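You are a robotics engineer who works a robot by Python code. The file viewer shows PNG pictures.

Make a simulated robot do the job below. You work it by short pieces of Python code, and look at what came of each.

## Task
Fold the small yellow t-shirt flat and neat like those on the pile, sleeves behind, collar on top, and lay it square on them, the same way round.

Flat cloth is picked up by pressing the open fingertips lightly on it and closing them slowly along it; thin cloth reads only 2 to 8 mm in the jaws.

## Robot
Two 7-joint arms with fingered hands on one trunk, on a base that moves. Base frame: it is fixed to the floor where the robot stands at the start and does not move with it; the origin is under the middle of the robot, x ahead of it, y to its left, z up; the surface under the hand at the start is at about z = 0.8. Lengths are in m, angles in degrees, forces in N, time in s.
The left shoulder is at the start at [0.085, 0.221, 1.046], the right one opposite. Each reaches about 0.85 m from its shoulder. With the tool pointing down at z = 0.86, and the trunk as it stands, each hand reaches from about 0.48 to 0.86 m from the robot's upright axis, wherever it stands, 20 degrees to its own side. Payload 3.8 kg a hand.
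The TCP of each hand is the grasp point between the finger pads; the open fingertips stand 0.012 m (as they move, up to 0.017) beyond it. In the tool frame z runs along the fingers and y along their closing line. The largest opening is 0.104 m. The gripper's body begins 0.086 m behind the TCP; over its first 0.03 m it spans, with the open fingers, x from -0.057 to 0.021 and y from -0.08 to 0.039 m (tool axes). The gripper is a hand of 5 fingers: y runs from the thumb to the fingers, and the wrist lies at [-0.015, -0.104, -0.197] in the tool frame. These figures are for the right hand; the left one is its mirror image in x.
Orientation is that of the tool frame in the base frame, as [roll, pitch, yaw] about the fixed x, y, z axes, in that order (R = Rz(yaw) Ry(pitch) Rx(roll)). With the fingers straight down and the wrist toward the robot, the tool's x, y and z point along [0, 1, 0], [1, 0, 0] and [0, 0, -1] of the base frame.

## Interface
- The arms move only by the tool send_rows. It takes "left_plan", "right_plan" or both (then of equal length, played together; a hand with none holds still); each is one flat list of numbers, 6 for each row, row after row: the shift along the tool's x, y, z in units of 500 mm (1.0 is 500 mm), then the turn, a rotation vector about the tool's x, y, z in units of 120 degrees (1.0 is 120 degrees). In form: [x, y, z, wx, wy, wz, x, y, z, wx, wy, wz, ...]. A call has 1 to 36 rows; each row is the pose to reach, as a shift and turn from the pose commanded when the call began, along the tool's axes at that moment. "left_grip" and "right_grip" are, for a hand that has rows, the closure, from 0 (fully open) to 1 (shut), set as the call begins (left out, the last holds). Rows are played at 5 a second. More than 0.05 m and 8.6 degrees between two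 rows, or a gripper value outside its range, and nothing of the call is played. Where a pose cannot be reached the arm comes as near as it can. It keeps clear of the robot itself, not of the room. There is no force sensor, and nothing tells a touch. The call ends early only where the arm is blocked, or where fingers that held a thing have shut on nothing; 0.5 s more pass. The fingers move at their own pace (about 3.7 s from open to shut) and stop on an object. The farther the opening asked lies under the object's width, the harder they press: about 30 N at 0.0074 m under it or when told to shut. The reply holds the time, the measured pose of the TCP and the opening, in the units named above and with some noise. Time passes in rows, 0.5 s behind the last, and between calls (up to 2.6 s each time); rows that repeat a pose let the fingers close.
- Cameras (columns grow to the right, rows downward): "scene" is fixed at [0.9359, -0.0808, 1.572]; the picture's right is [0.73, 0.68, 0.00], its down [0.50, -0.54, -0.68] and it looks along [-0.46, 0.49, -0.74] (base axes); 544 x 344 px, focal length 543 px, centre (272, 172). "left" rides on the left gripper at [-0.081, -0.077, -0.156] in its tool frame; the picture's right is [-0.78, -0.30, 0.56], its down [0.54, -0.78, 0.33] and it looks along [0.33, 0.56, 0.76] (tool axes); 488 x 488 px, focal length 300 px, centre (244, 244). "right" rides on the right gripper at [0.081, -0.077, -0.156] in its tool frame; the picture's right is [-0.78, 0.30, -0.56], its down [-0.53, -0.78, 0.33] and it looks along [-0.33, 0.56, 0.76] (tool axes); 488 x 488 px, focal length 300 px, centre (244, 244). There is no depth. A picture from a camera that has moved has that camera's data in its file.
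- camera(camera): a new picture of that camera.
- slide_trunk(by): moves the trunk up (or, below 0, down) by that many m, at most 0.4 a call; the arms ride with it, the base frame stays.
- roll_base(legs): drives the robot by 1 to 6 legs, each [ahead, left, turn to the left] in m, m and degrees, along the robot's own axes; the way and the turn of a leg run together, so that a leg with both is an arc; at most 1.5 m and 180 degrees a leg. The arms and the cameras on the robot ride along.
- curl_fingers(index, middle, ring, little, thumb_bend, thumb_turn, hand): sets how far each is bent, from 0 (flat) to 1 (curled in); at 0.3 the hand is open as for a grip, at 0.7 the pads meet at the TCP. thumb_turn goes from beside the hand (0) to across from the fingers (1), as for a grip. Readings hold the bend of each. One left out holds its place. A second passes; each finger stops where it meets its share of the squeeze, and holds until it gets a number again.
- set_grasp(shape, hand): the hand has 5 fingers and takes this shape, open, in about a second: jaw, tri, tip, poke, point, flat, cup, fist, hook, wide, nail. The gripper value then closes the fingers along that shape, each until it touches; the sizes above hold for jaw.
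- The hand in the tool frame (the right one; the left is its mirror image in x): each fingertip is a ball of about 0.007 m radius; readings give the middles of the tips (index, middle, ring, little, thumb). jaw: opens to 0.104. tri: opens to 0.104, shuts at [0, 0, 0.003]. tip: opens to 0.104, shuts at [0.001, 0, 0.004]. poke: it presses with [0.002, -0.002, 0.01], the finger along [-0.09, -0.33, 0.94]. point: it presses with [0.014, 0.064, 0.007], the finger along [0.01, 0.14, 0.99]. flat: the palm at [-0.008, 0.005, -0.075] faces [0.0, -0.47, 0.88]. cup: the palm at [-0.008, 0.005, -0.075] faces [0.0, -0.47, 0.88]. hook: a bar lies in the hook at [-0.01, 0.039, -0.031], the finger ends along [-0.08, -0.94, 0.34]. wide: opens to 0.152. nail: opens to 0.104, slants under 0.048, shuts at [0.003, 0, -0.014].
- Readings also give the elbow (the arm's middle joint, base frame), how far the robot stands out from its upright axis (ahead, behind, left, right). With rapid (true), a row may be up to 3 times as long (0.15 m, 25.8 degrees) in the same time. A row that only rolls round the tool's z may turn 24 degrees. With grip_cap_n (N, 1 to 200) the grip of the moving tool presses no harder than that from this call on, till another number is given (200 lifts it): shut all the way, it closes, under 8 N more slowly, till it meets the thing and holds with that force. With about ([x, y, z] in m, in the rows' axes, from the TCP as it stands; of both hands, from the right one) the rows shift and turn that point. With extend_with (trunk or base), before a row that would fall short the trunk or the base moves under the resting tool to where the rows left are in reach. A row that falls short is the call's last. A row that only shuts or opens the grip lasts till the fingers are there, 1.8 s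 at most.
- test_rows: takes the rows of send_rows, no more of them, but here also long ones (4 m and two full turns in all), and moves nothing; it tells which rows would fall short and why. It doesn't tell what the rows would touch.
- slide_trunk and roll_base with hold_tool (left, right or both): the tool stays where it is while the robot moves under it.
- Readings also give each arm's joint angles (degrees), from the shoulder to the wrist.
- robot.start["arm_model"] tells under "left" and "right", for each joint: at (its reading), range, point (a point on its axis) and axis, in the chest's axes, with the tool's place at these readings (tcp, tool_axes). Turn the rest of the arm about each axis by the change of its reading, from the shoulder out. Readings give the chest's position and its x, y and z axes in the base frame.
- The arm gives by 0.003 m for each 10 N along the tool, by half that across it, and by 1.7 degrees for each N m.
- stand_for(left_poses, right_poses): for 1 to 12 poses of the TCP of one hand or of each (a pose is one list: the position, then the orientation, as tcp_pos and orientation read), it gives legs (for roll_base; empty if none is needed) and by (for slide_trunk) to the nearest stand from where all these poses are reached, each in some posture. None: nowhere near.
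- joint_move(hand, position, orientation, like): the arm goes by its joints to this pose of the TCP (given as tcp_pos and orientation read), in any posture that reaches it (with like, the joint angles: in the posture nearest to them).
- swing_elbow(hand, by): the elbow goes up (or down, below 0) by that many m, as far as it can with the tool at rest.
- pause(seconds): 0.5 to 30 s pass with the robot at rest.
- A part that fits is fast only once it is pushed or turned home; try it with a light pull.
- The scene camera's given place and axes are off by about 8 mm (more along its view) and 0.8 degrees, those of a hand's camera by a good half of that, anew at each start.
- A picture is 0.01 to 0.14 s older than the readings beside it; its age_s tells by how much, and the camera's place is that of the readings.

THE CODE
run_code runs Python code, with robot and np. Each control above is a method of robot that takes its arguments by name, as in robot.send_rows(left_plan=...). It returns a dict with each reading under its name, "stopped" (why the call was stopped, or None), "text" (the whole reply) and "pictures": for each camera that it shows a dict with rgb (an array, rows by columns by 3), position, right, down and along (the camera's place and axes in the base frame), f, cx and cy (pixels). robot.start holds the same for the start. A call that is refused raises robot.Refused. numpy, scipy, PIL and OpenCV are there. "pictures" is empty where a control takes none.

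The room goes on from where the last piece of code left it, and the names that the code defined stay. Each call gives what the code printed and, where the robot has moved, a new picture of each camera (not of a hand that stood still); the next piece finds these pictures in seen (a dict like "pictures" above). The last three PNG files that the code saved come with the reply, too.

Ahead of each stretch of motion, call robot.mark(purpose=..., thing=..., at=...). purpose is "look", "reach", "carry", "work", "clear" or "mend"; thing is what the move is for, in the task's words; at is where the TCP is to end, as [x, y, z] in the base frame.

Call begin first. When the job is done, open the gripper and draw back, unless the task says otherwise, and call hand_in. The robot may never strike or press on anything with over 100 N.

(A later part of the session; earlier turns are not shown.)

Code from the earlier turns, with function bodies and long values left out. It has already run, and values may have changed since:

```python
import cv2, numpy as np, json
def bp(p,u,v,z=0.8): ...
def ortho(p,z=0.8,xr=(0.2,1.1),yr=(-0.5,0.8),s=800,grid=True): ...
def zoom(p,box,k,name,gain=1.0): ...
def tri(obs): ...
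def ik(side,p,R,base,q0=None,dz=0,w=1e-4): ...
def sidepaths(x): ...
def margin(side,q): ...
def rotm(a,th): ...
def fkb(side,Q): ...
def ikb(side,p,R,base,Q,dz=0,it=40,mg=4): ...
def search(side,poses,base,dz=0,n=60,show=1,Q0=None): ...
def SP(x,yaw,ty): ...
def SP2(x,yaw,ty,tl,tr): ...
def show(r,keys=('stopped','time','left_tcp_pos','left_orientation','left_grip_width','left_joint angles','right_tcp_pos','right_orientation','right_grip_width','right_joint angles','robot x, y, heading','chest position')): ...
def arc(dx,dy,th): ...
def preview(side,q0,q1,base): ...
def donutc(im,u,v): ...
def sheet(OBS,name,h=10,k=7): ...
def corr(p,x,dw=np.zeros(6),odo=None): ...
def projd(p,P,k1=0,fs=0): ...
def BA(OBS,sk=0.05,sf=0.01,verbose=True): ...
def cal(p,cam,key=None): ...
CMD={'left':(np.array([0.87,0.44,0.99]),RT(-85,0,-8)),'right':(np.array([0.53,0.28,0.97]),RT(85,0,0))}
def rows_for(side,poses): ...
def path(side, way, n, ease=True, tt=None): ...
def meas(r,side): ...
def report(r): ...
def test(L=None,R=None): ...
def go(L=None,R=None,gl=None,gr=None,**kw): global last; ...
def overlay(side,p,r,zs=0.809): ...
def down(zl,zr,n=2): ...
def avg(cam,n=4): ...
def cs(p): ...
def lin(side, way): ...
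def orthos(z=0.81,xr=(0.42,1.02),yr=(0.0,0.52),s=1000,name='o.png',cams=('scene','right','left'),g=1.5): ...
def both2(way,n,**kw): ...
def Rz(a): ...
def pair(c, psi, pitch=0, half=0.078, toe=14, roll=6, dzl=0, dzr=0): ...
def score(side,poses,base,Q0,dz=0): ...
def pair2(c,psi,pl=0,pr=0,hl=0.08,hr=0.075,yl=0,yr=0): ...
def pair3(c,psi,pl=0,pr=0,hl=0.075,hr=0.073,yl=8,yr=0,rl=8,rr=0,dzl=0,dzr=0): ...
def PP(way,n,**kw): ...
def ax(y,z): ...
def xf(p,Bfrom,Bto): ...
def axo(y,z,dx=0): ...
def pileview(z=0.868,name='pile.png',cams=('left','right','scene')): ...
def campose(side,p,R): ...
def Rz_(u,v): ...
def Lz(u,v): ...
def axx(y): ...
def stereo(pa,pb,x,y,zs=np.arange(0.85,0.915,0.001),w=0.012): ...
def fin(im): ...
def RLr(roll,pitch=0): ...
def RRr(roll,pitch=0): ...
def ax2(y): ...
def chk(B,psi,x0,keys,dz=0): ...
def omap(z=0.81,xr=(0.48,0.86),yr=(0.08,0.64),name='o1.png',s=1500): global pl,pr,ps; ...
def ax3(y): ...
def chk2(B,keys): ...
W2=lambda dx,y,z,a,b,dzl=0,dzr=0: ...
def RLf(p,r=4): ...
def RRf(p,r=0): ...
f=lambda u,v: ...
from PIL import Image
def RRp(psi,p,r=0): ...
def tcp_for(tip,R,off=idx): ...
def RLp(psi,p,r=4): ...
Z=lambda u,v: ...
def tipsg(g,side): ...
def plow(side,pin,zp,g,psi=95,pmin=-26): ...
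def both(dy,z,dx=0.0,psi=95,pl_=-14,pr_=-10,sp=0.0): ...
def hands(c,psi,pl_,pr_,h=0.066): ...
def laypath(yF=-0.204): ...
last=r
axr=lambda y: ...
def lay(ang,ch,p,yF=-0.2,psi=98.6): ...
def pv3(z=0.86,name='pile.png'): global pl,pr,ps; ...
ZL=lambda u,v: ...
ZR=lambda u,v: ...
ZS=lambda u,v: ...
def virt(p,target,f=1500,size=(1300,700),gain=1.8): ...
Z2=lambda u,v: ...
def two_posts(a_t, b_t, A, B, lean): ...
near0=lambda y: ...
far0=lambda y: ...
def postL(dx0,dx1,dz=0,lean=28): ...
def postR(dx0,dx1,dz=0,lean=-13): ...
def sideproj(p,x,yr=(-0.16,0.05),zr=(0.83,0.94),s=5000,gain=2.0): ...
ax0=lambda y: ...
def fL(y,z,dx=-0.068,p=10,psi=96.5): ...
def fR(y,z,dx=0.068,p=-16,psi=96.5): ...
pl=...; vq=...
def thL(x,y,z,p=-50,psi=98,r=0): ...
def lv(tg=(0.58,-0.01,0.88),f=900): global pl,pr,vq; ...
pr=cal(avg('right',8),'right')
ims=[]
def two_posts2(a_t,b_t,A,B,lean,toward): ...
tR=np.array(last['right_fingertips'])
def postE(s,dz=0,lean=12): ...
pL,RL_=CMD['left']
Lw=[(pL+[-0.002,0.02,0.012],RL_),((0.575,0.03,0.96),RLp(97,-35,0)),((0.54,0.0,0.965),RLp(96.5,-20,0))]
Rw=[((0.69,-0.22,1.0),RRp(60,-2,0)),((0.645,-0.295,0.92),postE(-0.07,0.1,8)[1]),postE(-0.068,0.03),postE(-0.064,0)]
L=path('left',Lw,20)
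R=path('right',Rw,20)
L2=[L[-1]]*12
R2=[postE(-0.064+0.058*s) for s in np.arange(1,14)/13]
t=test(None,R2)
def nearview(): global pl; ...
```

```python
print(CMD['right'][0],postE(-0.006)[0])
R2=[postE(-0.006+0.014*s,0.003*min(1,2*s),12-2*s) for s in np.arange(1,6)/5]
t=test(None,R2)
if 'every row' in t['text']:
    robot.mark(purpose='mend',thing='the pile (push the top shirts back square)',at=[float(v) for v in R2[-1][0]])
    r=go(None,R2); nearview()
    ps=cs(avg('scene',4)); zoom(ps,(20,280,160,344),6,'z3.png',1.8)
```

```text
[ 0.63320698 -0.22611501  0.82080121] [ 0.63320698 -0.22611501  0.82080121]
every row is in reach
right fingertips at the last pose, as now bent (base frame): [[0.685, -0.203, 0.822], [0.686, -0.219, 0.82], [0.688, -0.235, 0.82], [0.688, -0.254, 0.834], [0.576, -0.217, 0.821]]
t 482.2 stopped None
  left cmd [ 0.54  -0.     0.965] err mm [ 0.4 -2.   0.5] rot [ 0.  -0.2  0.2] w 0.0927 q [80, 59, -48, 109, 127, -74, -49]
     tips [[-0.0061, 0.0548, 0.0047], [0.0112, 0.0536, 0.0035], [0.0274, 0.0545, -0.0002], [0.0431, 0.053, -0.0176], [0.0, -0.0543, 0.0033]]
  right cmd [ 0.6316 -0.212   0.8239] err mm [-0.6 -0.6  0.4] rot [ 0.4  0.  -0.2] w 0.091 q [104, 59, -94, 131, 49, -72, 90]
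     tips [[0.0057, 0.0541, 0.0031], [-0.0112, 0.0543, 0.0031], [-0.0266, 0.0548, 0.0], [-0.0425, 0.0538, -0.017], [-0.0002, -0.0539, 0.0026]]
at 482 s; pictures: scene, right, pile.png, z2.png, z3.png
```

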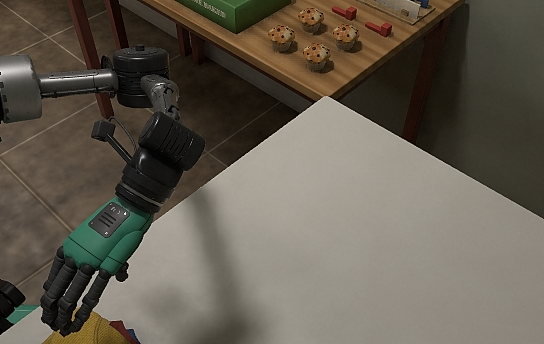

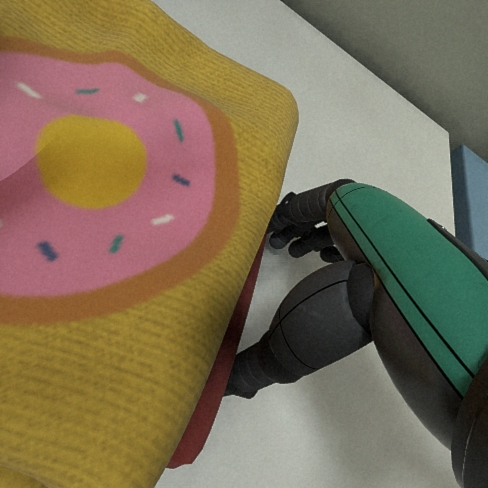

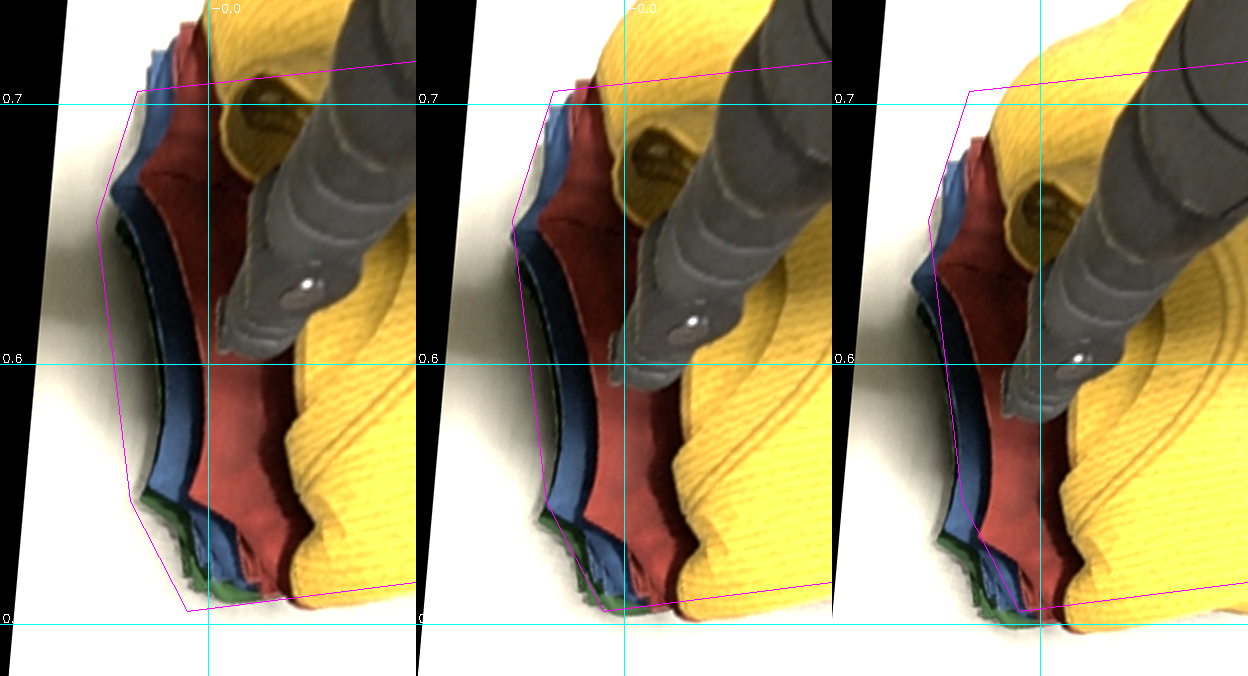

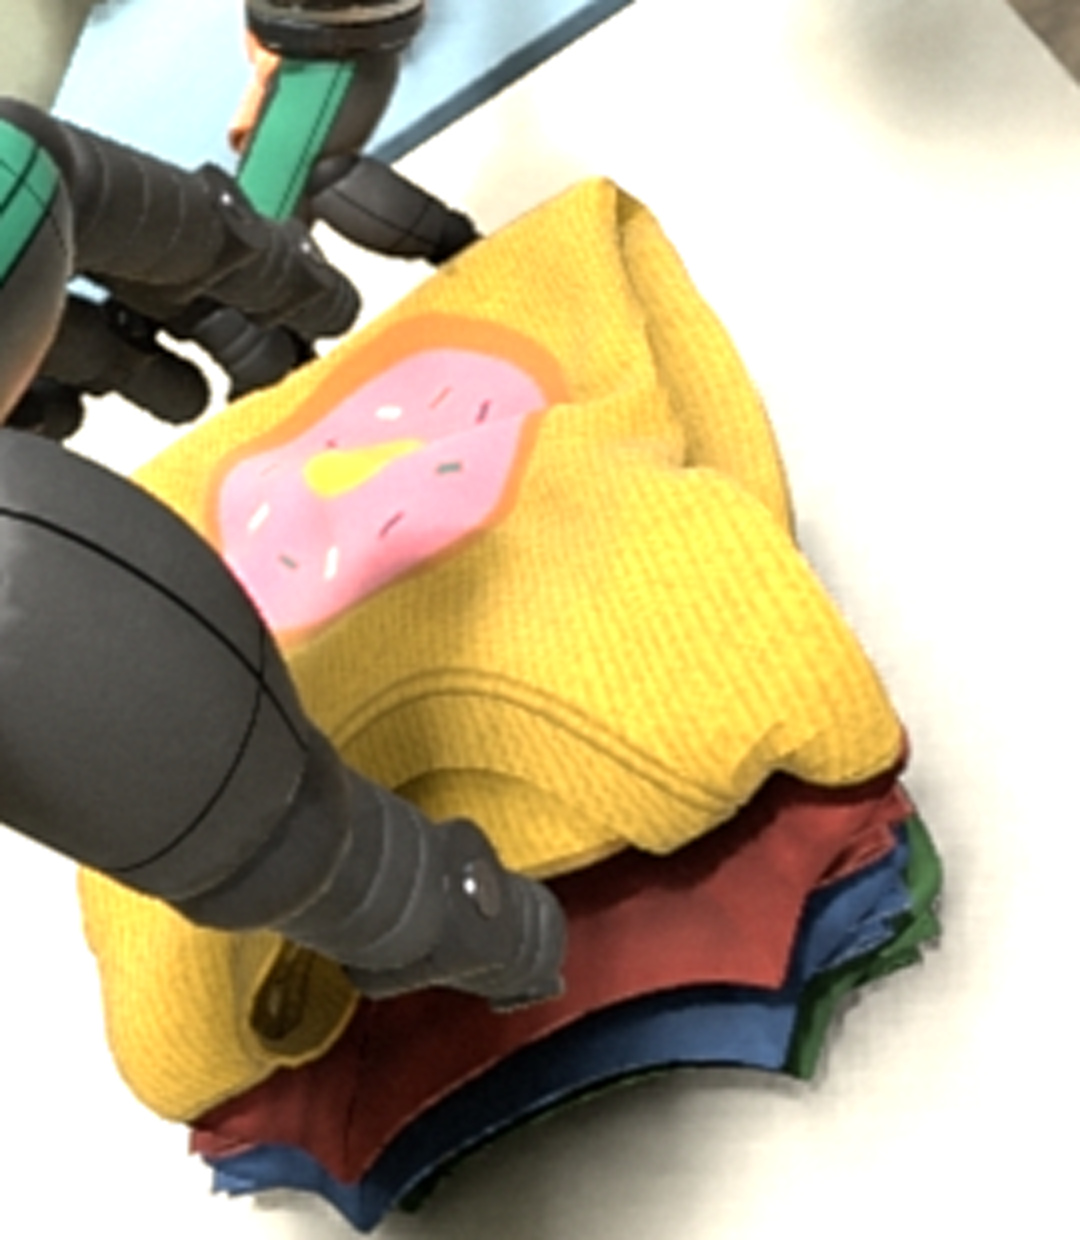

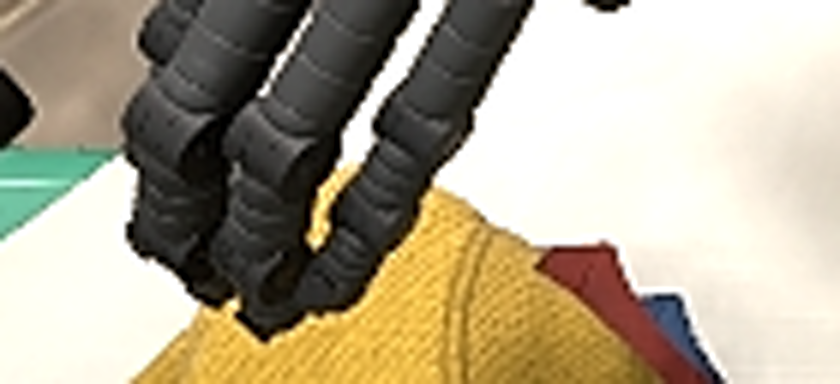

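```python
print(bp(ps,20+607/6,280+243/6,0.854),bp(ps,20+680/6,280+294/6,0.832))
def pinch(side,pin,g,p=-7,psi=97):
    f,th=tipsg(g,side); a=f if side=='left' else th
    Rm=RLp(psi,p,0) if side=='left' else RRp(psi,p,0)
    return np.array(pin,float)-Rm@a,Rm
pinL=np.array([0.530,-0.057,0.8945]); pinR=np.array([0.672,-0.047,0.8945]); g0=0.62
Rw=[postE(-0.018,0.006,10),postE(-0.025,0.075,5),((0.665,-0.16,0.965),RRp(45,-3,0)),pinch('right',pinR+[0,0,0.045],g0),pinch('right',pinR,g0)]
Lw=[pinch('left',pinL+[0,0.005,0.05],g0,-12),pinch('left',pinL,g0)]
R=path('right',Rw,26,tt=[0,0.08,0.27,0.52,0.85,1]); L=path('left',Lw,26,tt=[0,0.8,1])
t=test(L,R)
if 'every row' in t['text']:
    robot.mark(purpose='mend',thing='small yellow t-shirt (untuck the collar edge)',at=[float(v) for v in L[-1][0]])
    r=go(L[:6],R[:6]); r=go(L[6:],R[6:],g0,g0); pv3(0.89)
```

```text
[0.53201441 0.03096916 0.854     ] [0.54356543 0.03881567 0.832     ]
every row is in reach
left fingertips at the last pose, as now bent (base frame): [[0.524, -0.087, 0.898], [0.541, -0.085, 0.898], [0.557, -0.082, 0.902], [0.573, -0.077, 0.919], [0.517, 0.022, 0.886]]
right fingertips at the last pose, as now bent (base frame): [[0.656, 0.032, 0.884], [0.673, 0.034, 0.885], [0.689, 0.037, 0.888], [0.705, 0.039, 0.905], [0.675, -0.074, 0.898]]
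t 483.9 stopped None
  left cmd [ 0.5339 -0.0067  0.964 ] err mm [-0.1 -1.4  0.1] rot [0.3 0.1 0.1] w 0.0927 q [82, 59, -49, 110, 125, -74, -46]
     tips [[-0.0061, 0.0548, 0.0047], [0.0112, 0.0536, 0.0035], [0.0274, 0.0545, -0.0002], [0.0431, 0.053, -0.0176], [0.0, -0.0543, 0.0033]]
  right cmd [ 0.635  -0.2434  0.8592] err mm [-0.6 -0.5  0.2] rot [ 0.1 -0.2 -0.2] w 0.0924 q [107, 64, -91, 133, 55, -76, 83]
     tips [[0.0057, 0.0541, 0.0031], [-0.0112, 0.0543, 0.0031], [-0.0266, 0.0548, 0.0], [-0.0425, 0.0538, -0.017], [-0.0004, -0.0549, 0.0034]]
t 488.3 stopped None
  left cmd [ 0.5237 -0.0306  0.8952] err mm [ 0.2 -2.   0.3] rot [-0.2  0.2 -0.2] w 0.0406 q [81, 56, -56, 116, 111, -73, -40]
     tips [[-0.0054, 0.0266, 0.0043], [0.0109, 0.0265, 0.0038], [0.0264, 0.028, 0.0005], [0.0419, 0.0291, -0.0117], [0.0009, -0.0279, 0.0028]]
  right cmd [ 0.6686 -0.0193  0.8936] err mm [ 0.1 -0.9  0.7] rot [ 0.1 -0.2 -0.1] w 0.0395 q [106, 15, -80, 70, 102, -73, -31]
     tips [[0.0065, 0.026, 0.0042], [-0.0113, 0.0267, 0.0041], [-0.0272, 0.0283, -0.0005], [-0.0431, 0.0303, -0.0119], [0.0002, -0.0277, 0.0037]]
at 489 s; pictures: scene, right, left, pile.png, z2.png, z1.png
```

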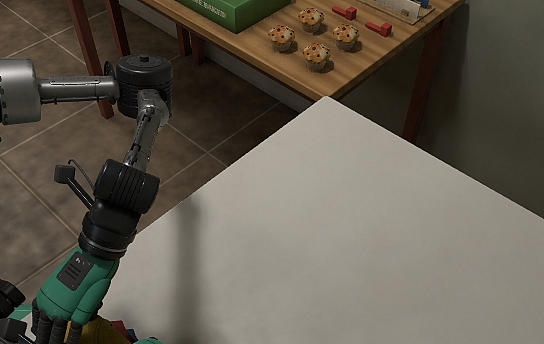

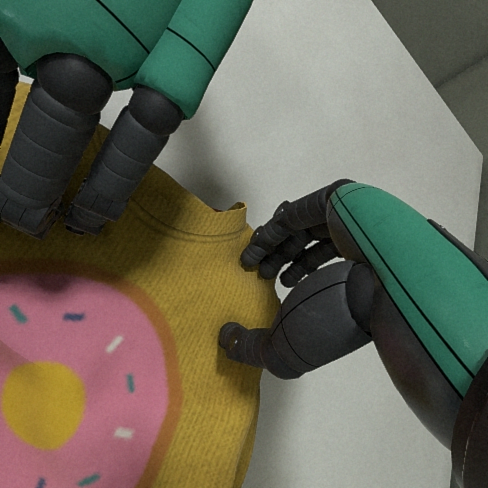

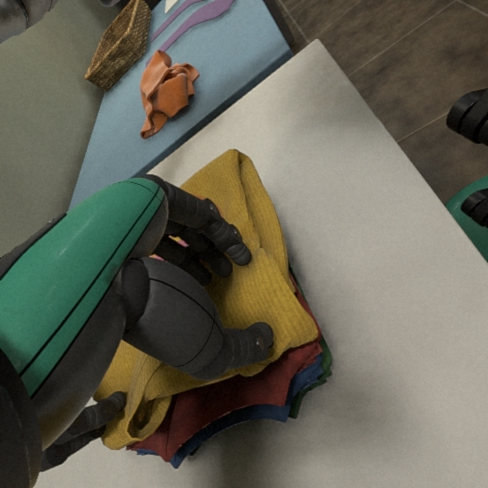

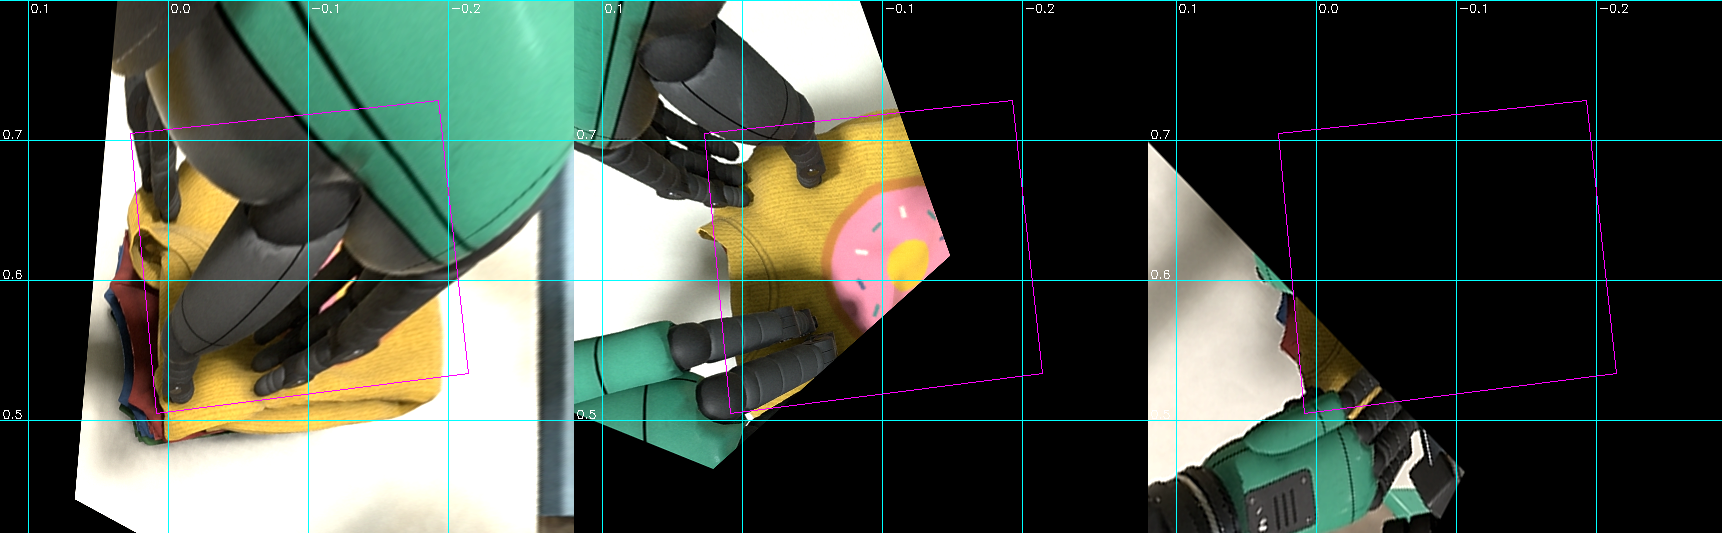

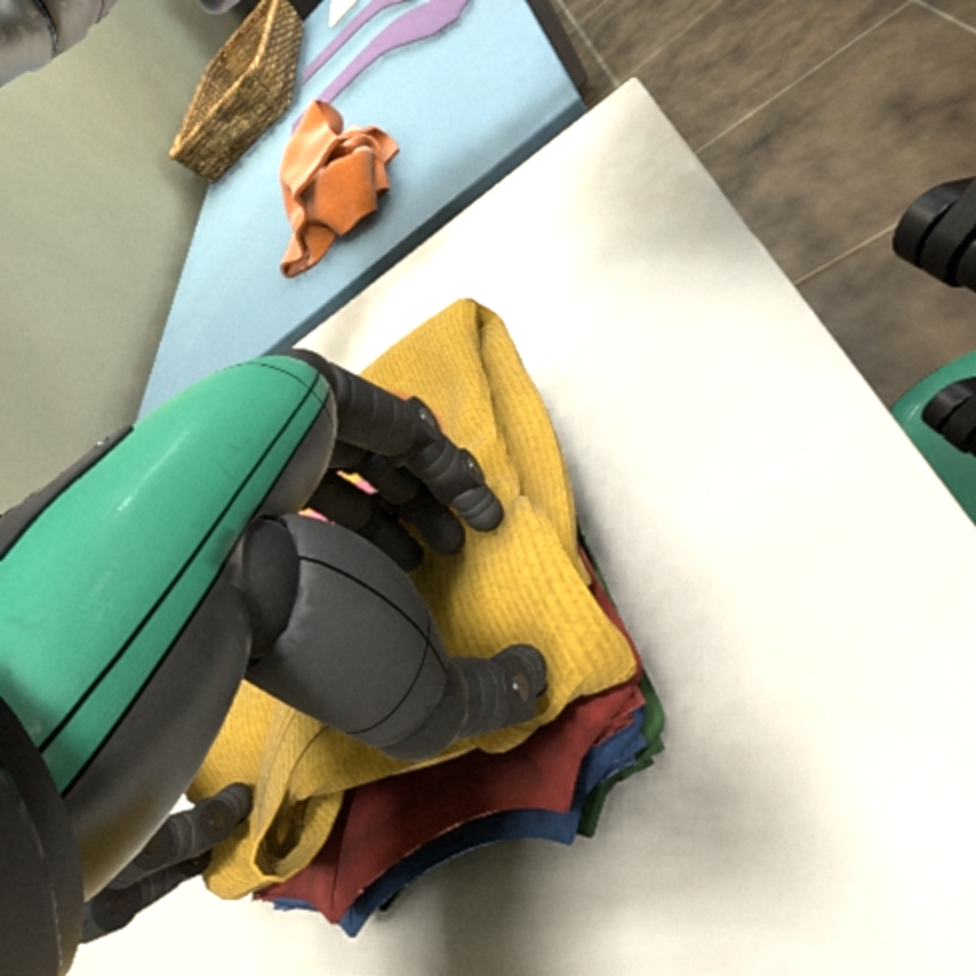

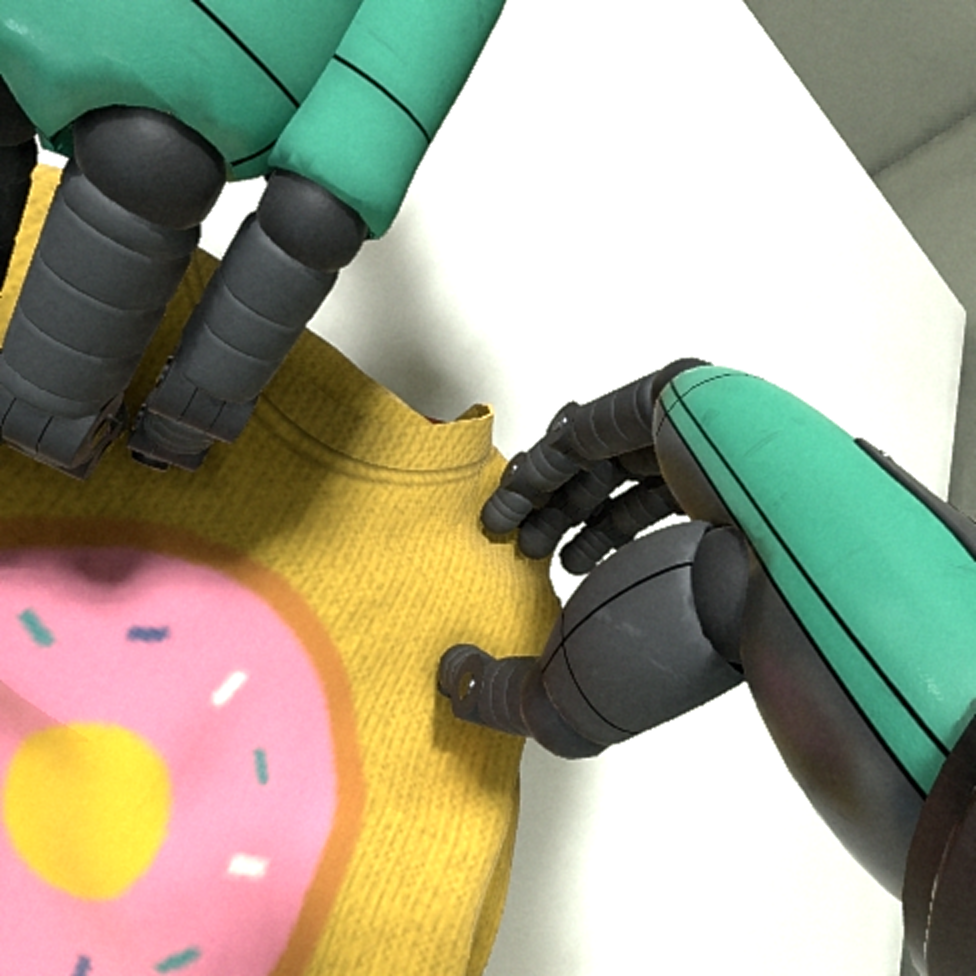

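```python
pL,RL_=CMD['left']; pR,RR_=CMD['right']
d1=np.array([0.0015,-0.012,-0.003])
L=lin('left',[(6,pL+d1,RL_),(2,pL+d1,RL_)]); R=lin('right',[(6,pR+d1,RR_),(2,pR+d1,RR_)])
t=test(L,R)
if 'every row' in t['text']:
    r=go(L,R,1.0,1.0)
    d2=np.array([0,0.002,0.052])
    L=lin('left',[(9,pL+d1+d2+[-0.001,0,0],RLp(97,-4,0))]); R=lin('right',[(9,pR+d1+d2+[0.001,0,0],RRp(97,-3))])
    r=go(L,R); pv3(0.92)
```

```text
every row is in reach
left fingertips at the last pose, as now bent (base frame): [[0.523, -0.072, 0.892], [0.539, -0.07, 0.892], [0.555, -0.069, 0.896], [0.57, -0.066, 0.908], [0.522, -0.017, 0.886]]
right fingertips at the last pose, as now bent (base frame): [[0.661, -0.008, 0.884], [0.678, -0.005, 0.884], [0.693, -0.002, 0.888], [0.709, 0.004, 0.899], [0.673, -0.06, 0.891]]
t 490.6 stopped None
  left cmd [ 0.5252 -0.0426  0.8922] err mm [ 0.1 -1.9  1.1] rot [-0.2  0.2 -0.3] w 0.0 q [81, 54, -57, 116, 110, -72, -38]
     tips [[-0.0049, 0.0045, 0.0041], [0.012, 0.004, 0.0043], [0.0288, 0.0003, 0.0008], [0.0426, 0.002, -0.0118], [-0.0003, -0.0154, 0.0032]]
  right cmd [ 0.6701 -0.0313  0.8906] err mm [-0.8 -0.3  2. ] rot [ 0.1 -0.2 -0.1] w 0.0 q [105, 17, -80, 72, 102, -73, -31]
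     tips [[0.0054, 0.0042, 0.0044], [-0.0111, 0.005, 0.006], [-0.0281, 0.0005, 0.0011], [-0.0424, 0.0018, -0.0118], [0.0, -0.0153, 0.0048]]
t 493.1 stopped None
  left cmd [ 0.5242 -0.0406  0.9442] err mm [ 0.6 -1.9 -0. ] rot [-0.1 -0.   0. ] w 0.0 q [89, 52, -56, 115, 112, -79, -32]
     tips [[-0.0058, 0.0053, 0.0055], [0.0125, 0.0036, 0.0041], [0.0288, 0.0003, 0.0008], [0.0426, 0.002, -0.0118], [-0.0002, -0.0118, 0.0022]]
  right cmd [ 0.6711 -0.0293  0.9426] err mm [-0.3 -0.8  0.8] rot [-0.4 -0.   0.1] w 0.0 q [108, 17, -77, 70, 106, -75, -32]
     tips [[0.0071, 0.0062, 0.0052], [-0.0102, 0.0053, 0.006], [-0.0281, 0.0005, 0.0011], [-0.0424, 0.0018, -0.0118], [0.001, -0.0114, 0.003]]
at 494 s; pictures: scene, right, left, pile.png, z2.png, z1.png
```

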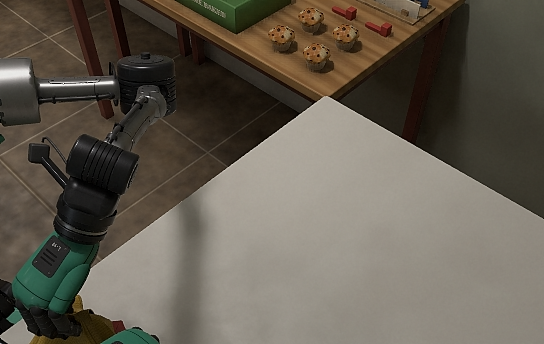

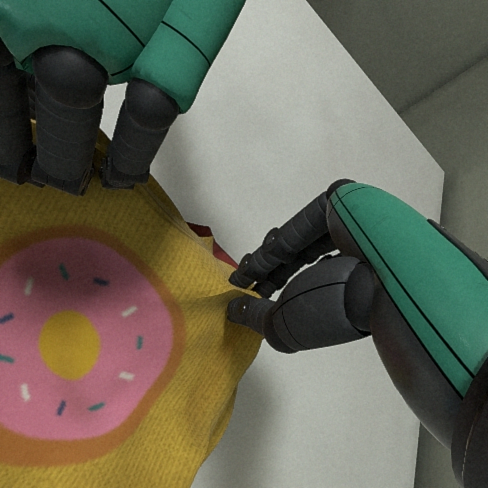

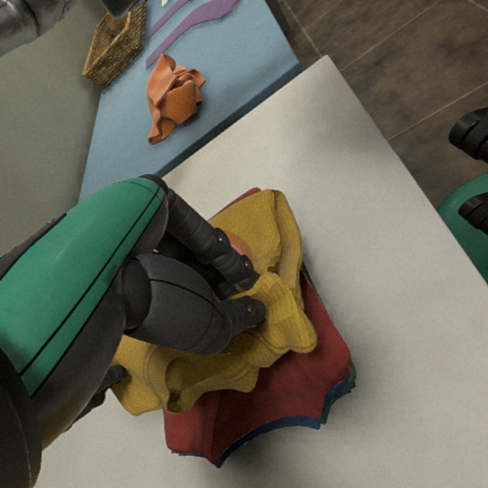

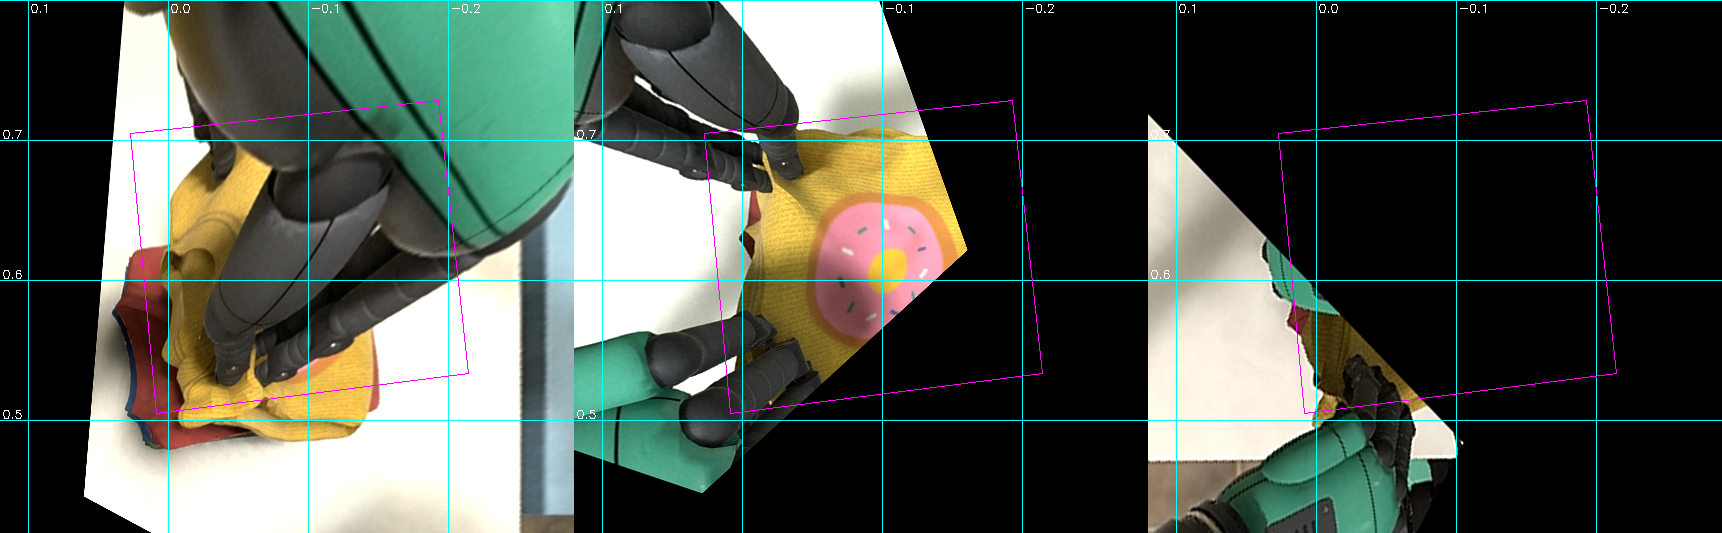

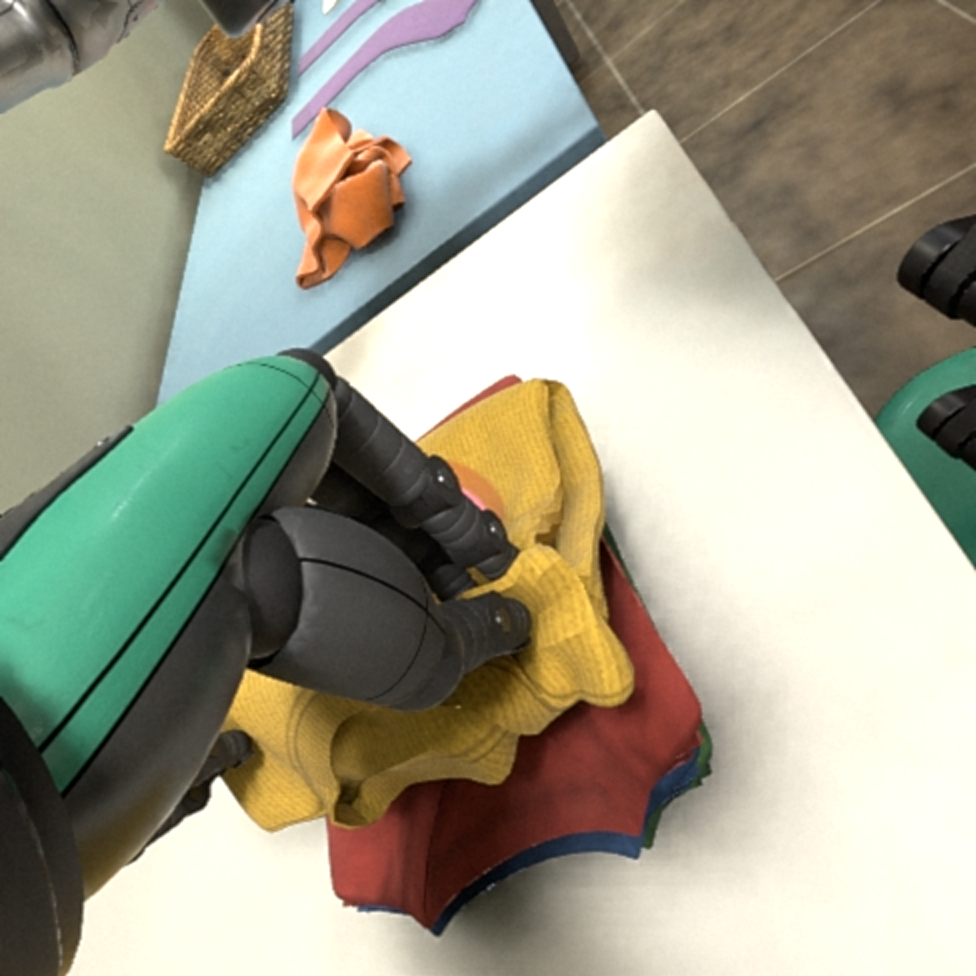

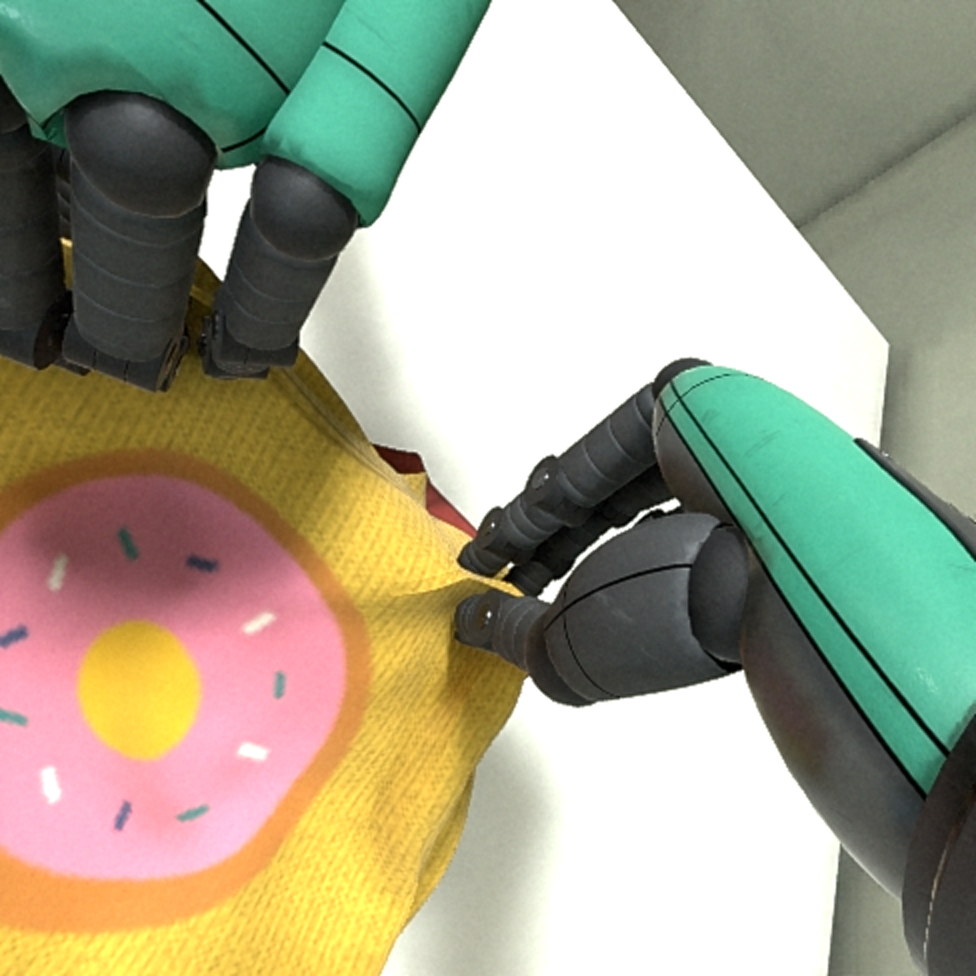

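```python
pl=cal(avg('left',8),'left'); pr=cal(avg('right',6),'right')
zoom(pl,(90,170,380,480),4,'z2.png',1.9)
for nm,(u,v) in dict(foldN=(545,380),foldmid=(430,433),redfoldN=(515,377),lowedge=(603,490),nsh=(630,695),ntip=(505,782),ftip=(345,827),fsh=(270,830),redN=(640,835),redF=(430,928)).items():
    print(nm,[np.round(bp(pl,u/2,v/2,z),3) for z in (0.856,0.875,0.885,0.9,0.915)])
print('ftip',tri([(pl,172,400),(pr,212,236)]))
print(pl['position'])
zoom(ps,(20,280,160,344),6,'z3.png',1.8)
```

```text
foldN [array([ 0.518, -0.199,  0.856]), array([ 0.512, -0.18 ,  0.875]), array([ 0.508, -0.17 ,  0.885]), array([ 0.503, -0.156,  0.9  ]), array([ 0.497, -0.141,  0.915])]
foldmid [array([ 0.601, -0.211,  0.856]), array([ 0.588, -0.191,  0.875]), array([ 0.581, -0.181,  0.885]), array([ 0.57 , -0.165,  0.9  ]), array([ 0.56 , -0.15 ,  0.915])]
redfoldN [array([ 0.536, -0.214,  0.856]), array([ 0.528, -0.194,  0.875]), array([ 0.523, -0.183,  0.885]), array([ 0.517, -0.168,  0.9  ]), array([ 0.51 , -0.152,  0.915])]
lowedge [array([ 0.506, -0.116,  0.856]), array([ 0.5  , -0.104,  0.875]), array([ 0.497, -0.098,  0.885]), array([ 0.493, -0.088,  0.9  ]), array([ 0.488, -0.079,  0.915])]
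nsh [array([ 0.521, -0.024,  0.856]), array([ 0.514, -0.019,  0.875]), array([ 0.51 , -0.017,  0.885]), array([ 0.505, -0.013,  0.9  ]), array([ 0.499, -0.009,  0.915])]
ntip [array([ 0.586, -0.006,  0.856]), array([ 0.574, -0.003,  0.875]), array([ 0.567, -0.001,  0.885]), array([0.558, 0.002, 0.9  ]), array([0.548, 0.004, 0.915])]
ftip [array([ 0.682, -0.006,  0.856]), array([ 0.662, -0.003,  0.875]), array([ 0.652, -0.001,  0.885]), array([0.636, 0.001, 0.9  ]), array([0.62 , 0.004, 0.915])]
fsh [array([ 0.739, -0.015,  0.856]), array([ 0.714, -0.011,  0.875]), array([ 0.701, -0.009,  0.885]), array([ 0.682, -0.006,  0.9  ]), array([ 0.663, -0.003,  0.915])]
redN [array([0.532, 0.023, 0.856]), array([0.524, 0.024, 0.875]), array([0.52 , 0.025, 0.885]), array([0.514, 0.025, 0.9  ]), array([0.508, 0.026, 0.915])]
redF [array([0.633, 0.039, 0.856]), array([0.617, 0.039, 0.875]), array([0.609, 0.039, 0.885]), array([0.596, 0.039, 0.9  ]), array([0.584, 0.038, 0.915])]
ftip (array([ 0.6328, -0.0026,  0.9107]), [array([-7.1,  7.2]), array([-9.4,  1.9])])
[0.43357023 0.03555062 1.09331921]
at 494 s; pictures: z2.png, z3.png
```

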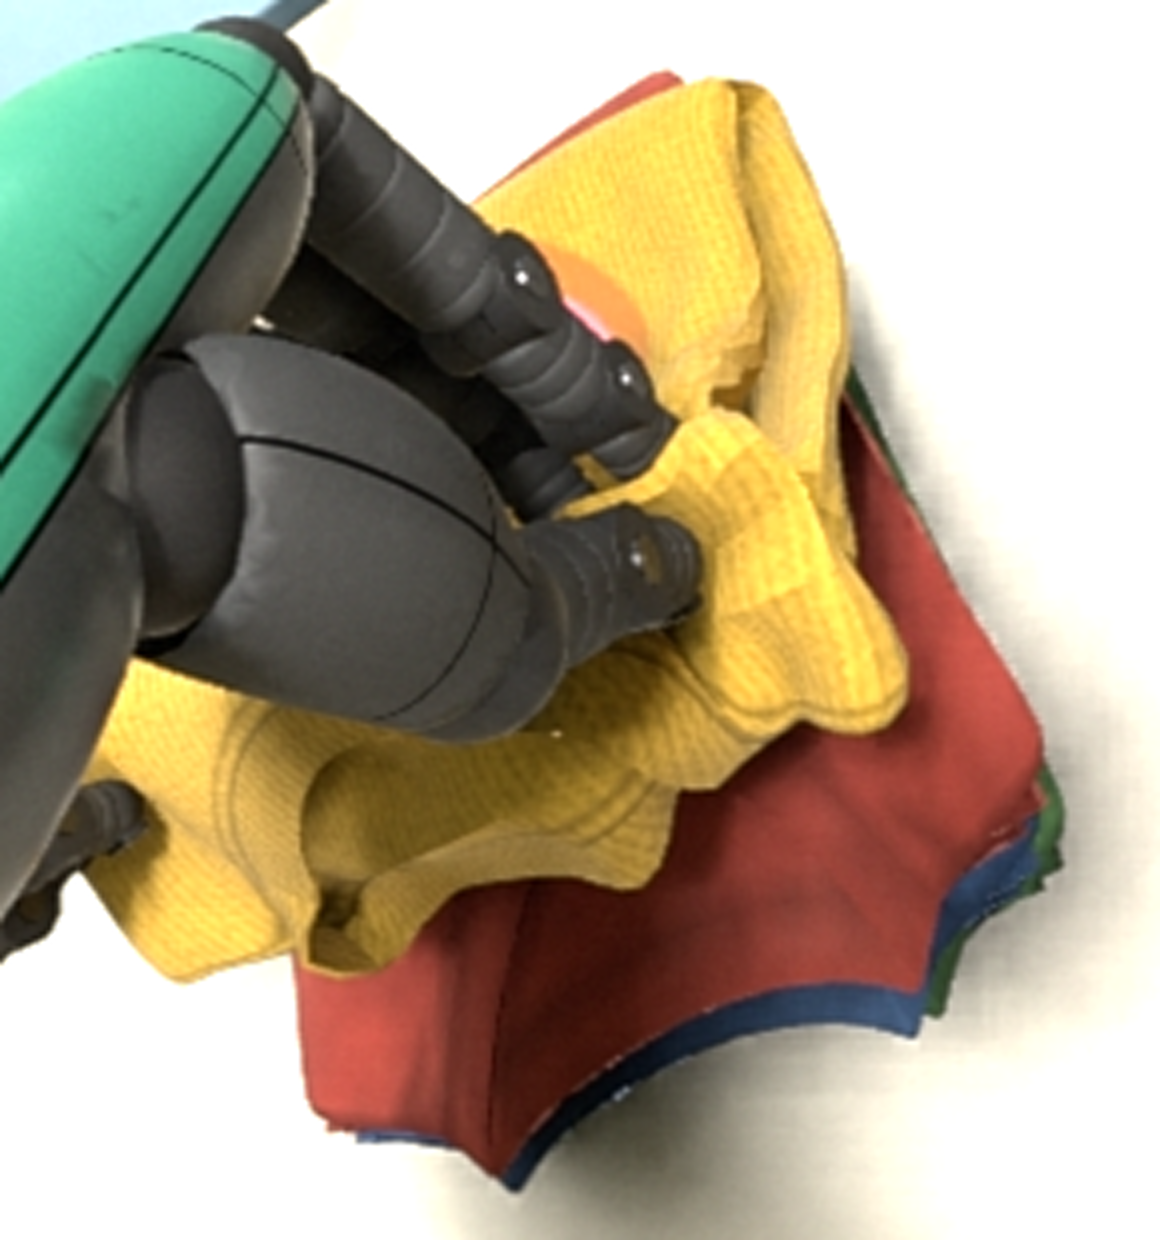

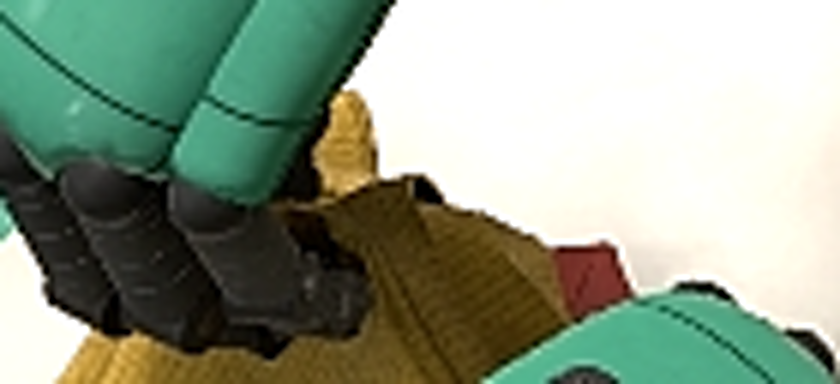

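```python
pL,RL_=CMD['left']; pR,RR_=CMD['right']
d=np.array([0.001,0.0,-0.017])
L=lin('left',[(6,pL+d+[-0.002,0,0],RLp(97,14,0))]); R=lin('right',[(6,pR+d+[0.002,0,0],RRp(97,14))])
d2=np.array([-0.001,0.012,0.012])
L2=[(L[-1][0]+d2*i/8,L[-1][1]) for i in range(1,9)]; R2=[(R[-1][0]+d2*i/8,R[-1][1]) for i in range(1,9)]
t=test(L+L2,R+R2)
if 'every row' in t['text']:
    r=go(L,R)
    pl=cal(avg('left',3),'left'); zoom(pl,(60,120,400,488),3,'z0.png',1.8)
    robot.mark(purpose='clear',thing='small yellow t-shirt',at=[float(v) for v in L2[-1][0]])
    r=go(L2,R2,0.4,0.4); pv3(0.885)
```

```text
every row is in reach
left fingertips at the last pose, as now bent (base frame): [[0.517, -0.035, 0.933], [0.534, -0.031, 0.934], [0.55, -0.028, 0.939], [0.565, -0.03, 0.951], [0.521, -0.018, 0.939]]
right fingertips at the last pose, as now bent (base frame): [[0.665, -0.012, 0.935], [0.683, -0.01, 0.934], [0.7, -0.015, 0.937], [0.716, -0.014, 0.95], [0.673, -0.028, 0.932]]
t 495.2 stopped None
  left cmd [ 0.5232 -0.0406  0.9272] err mm [ 0.1 -1.8  0.3] rot [-0.1  0.1 -0.1] w 0.0 q [97, 43, -64, 113, 102, -90, -24]
     tips [[-0.0058, 0.0053, 0.0055], [0.0125, 0.0036, 0.0041], [0.0288, 0.0003, 0.0008], [0.0426, 0.002, -0.0118], [-0.001, -0.0117, 0.003]]
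  right cmd [ 0.6741 -0.0293  0.9256] err mm [-0.1 -1.1  1. ] rot [-0.1 -0.1 -0.1] w 0.0 q [97, 26, -70, 80, 109, -62, -38]
     tips [[0.0072, 0.0071, 0.0055], [-0.0109, 0.006, 0.0066], [-0.0281, 0.0005, 0.0011], [-0.0424, 0.0018, -0.0118], [0.001, -0.0098, 0.0028]]
t 498.9 stopped None
  left cmd [ 0.5222 -0.0286  0.9392] err mm [-0.  -1.5  0.1] rot [-0.1 -0.  -0.1] w 0.0627 q [98, 44, -62, 113, 104, -92, -25]
     tips [[-0.0064, 0.0379, 0.004], [0.0116, 0.0378, 0.0038], [0.026, 0.0382, 0.001], [0.0436, 0.0415, -0.0128], [0.0002, -0.0387, 0.0029]]
  right cmd [ 0.6731 -0.0173  0.9376] err mm [-0.5 -0.8  0.8] rot [-0.2 -0.2 -0.1] w 0.0616 q [98, 24, -70, 78, 108, -63, -37]
     tips [[0.0053, 0.0393, 0.0043], [-0.0103, 0.0389, 0.0047], [-0.0263, 0.0394, -0.0007], [-0.0431, 0.0412, -0.0126], [0.0004, -0.0396, 0.0035]]
at 499 s; pictures: scene, right, left, pile.png, z2.png, z1.png
```

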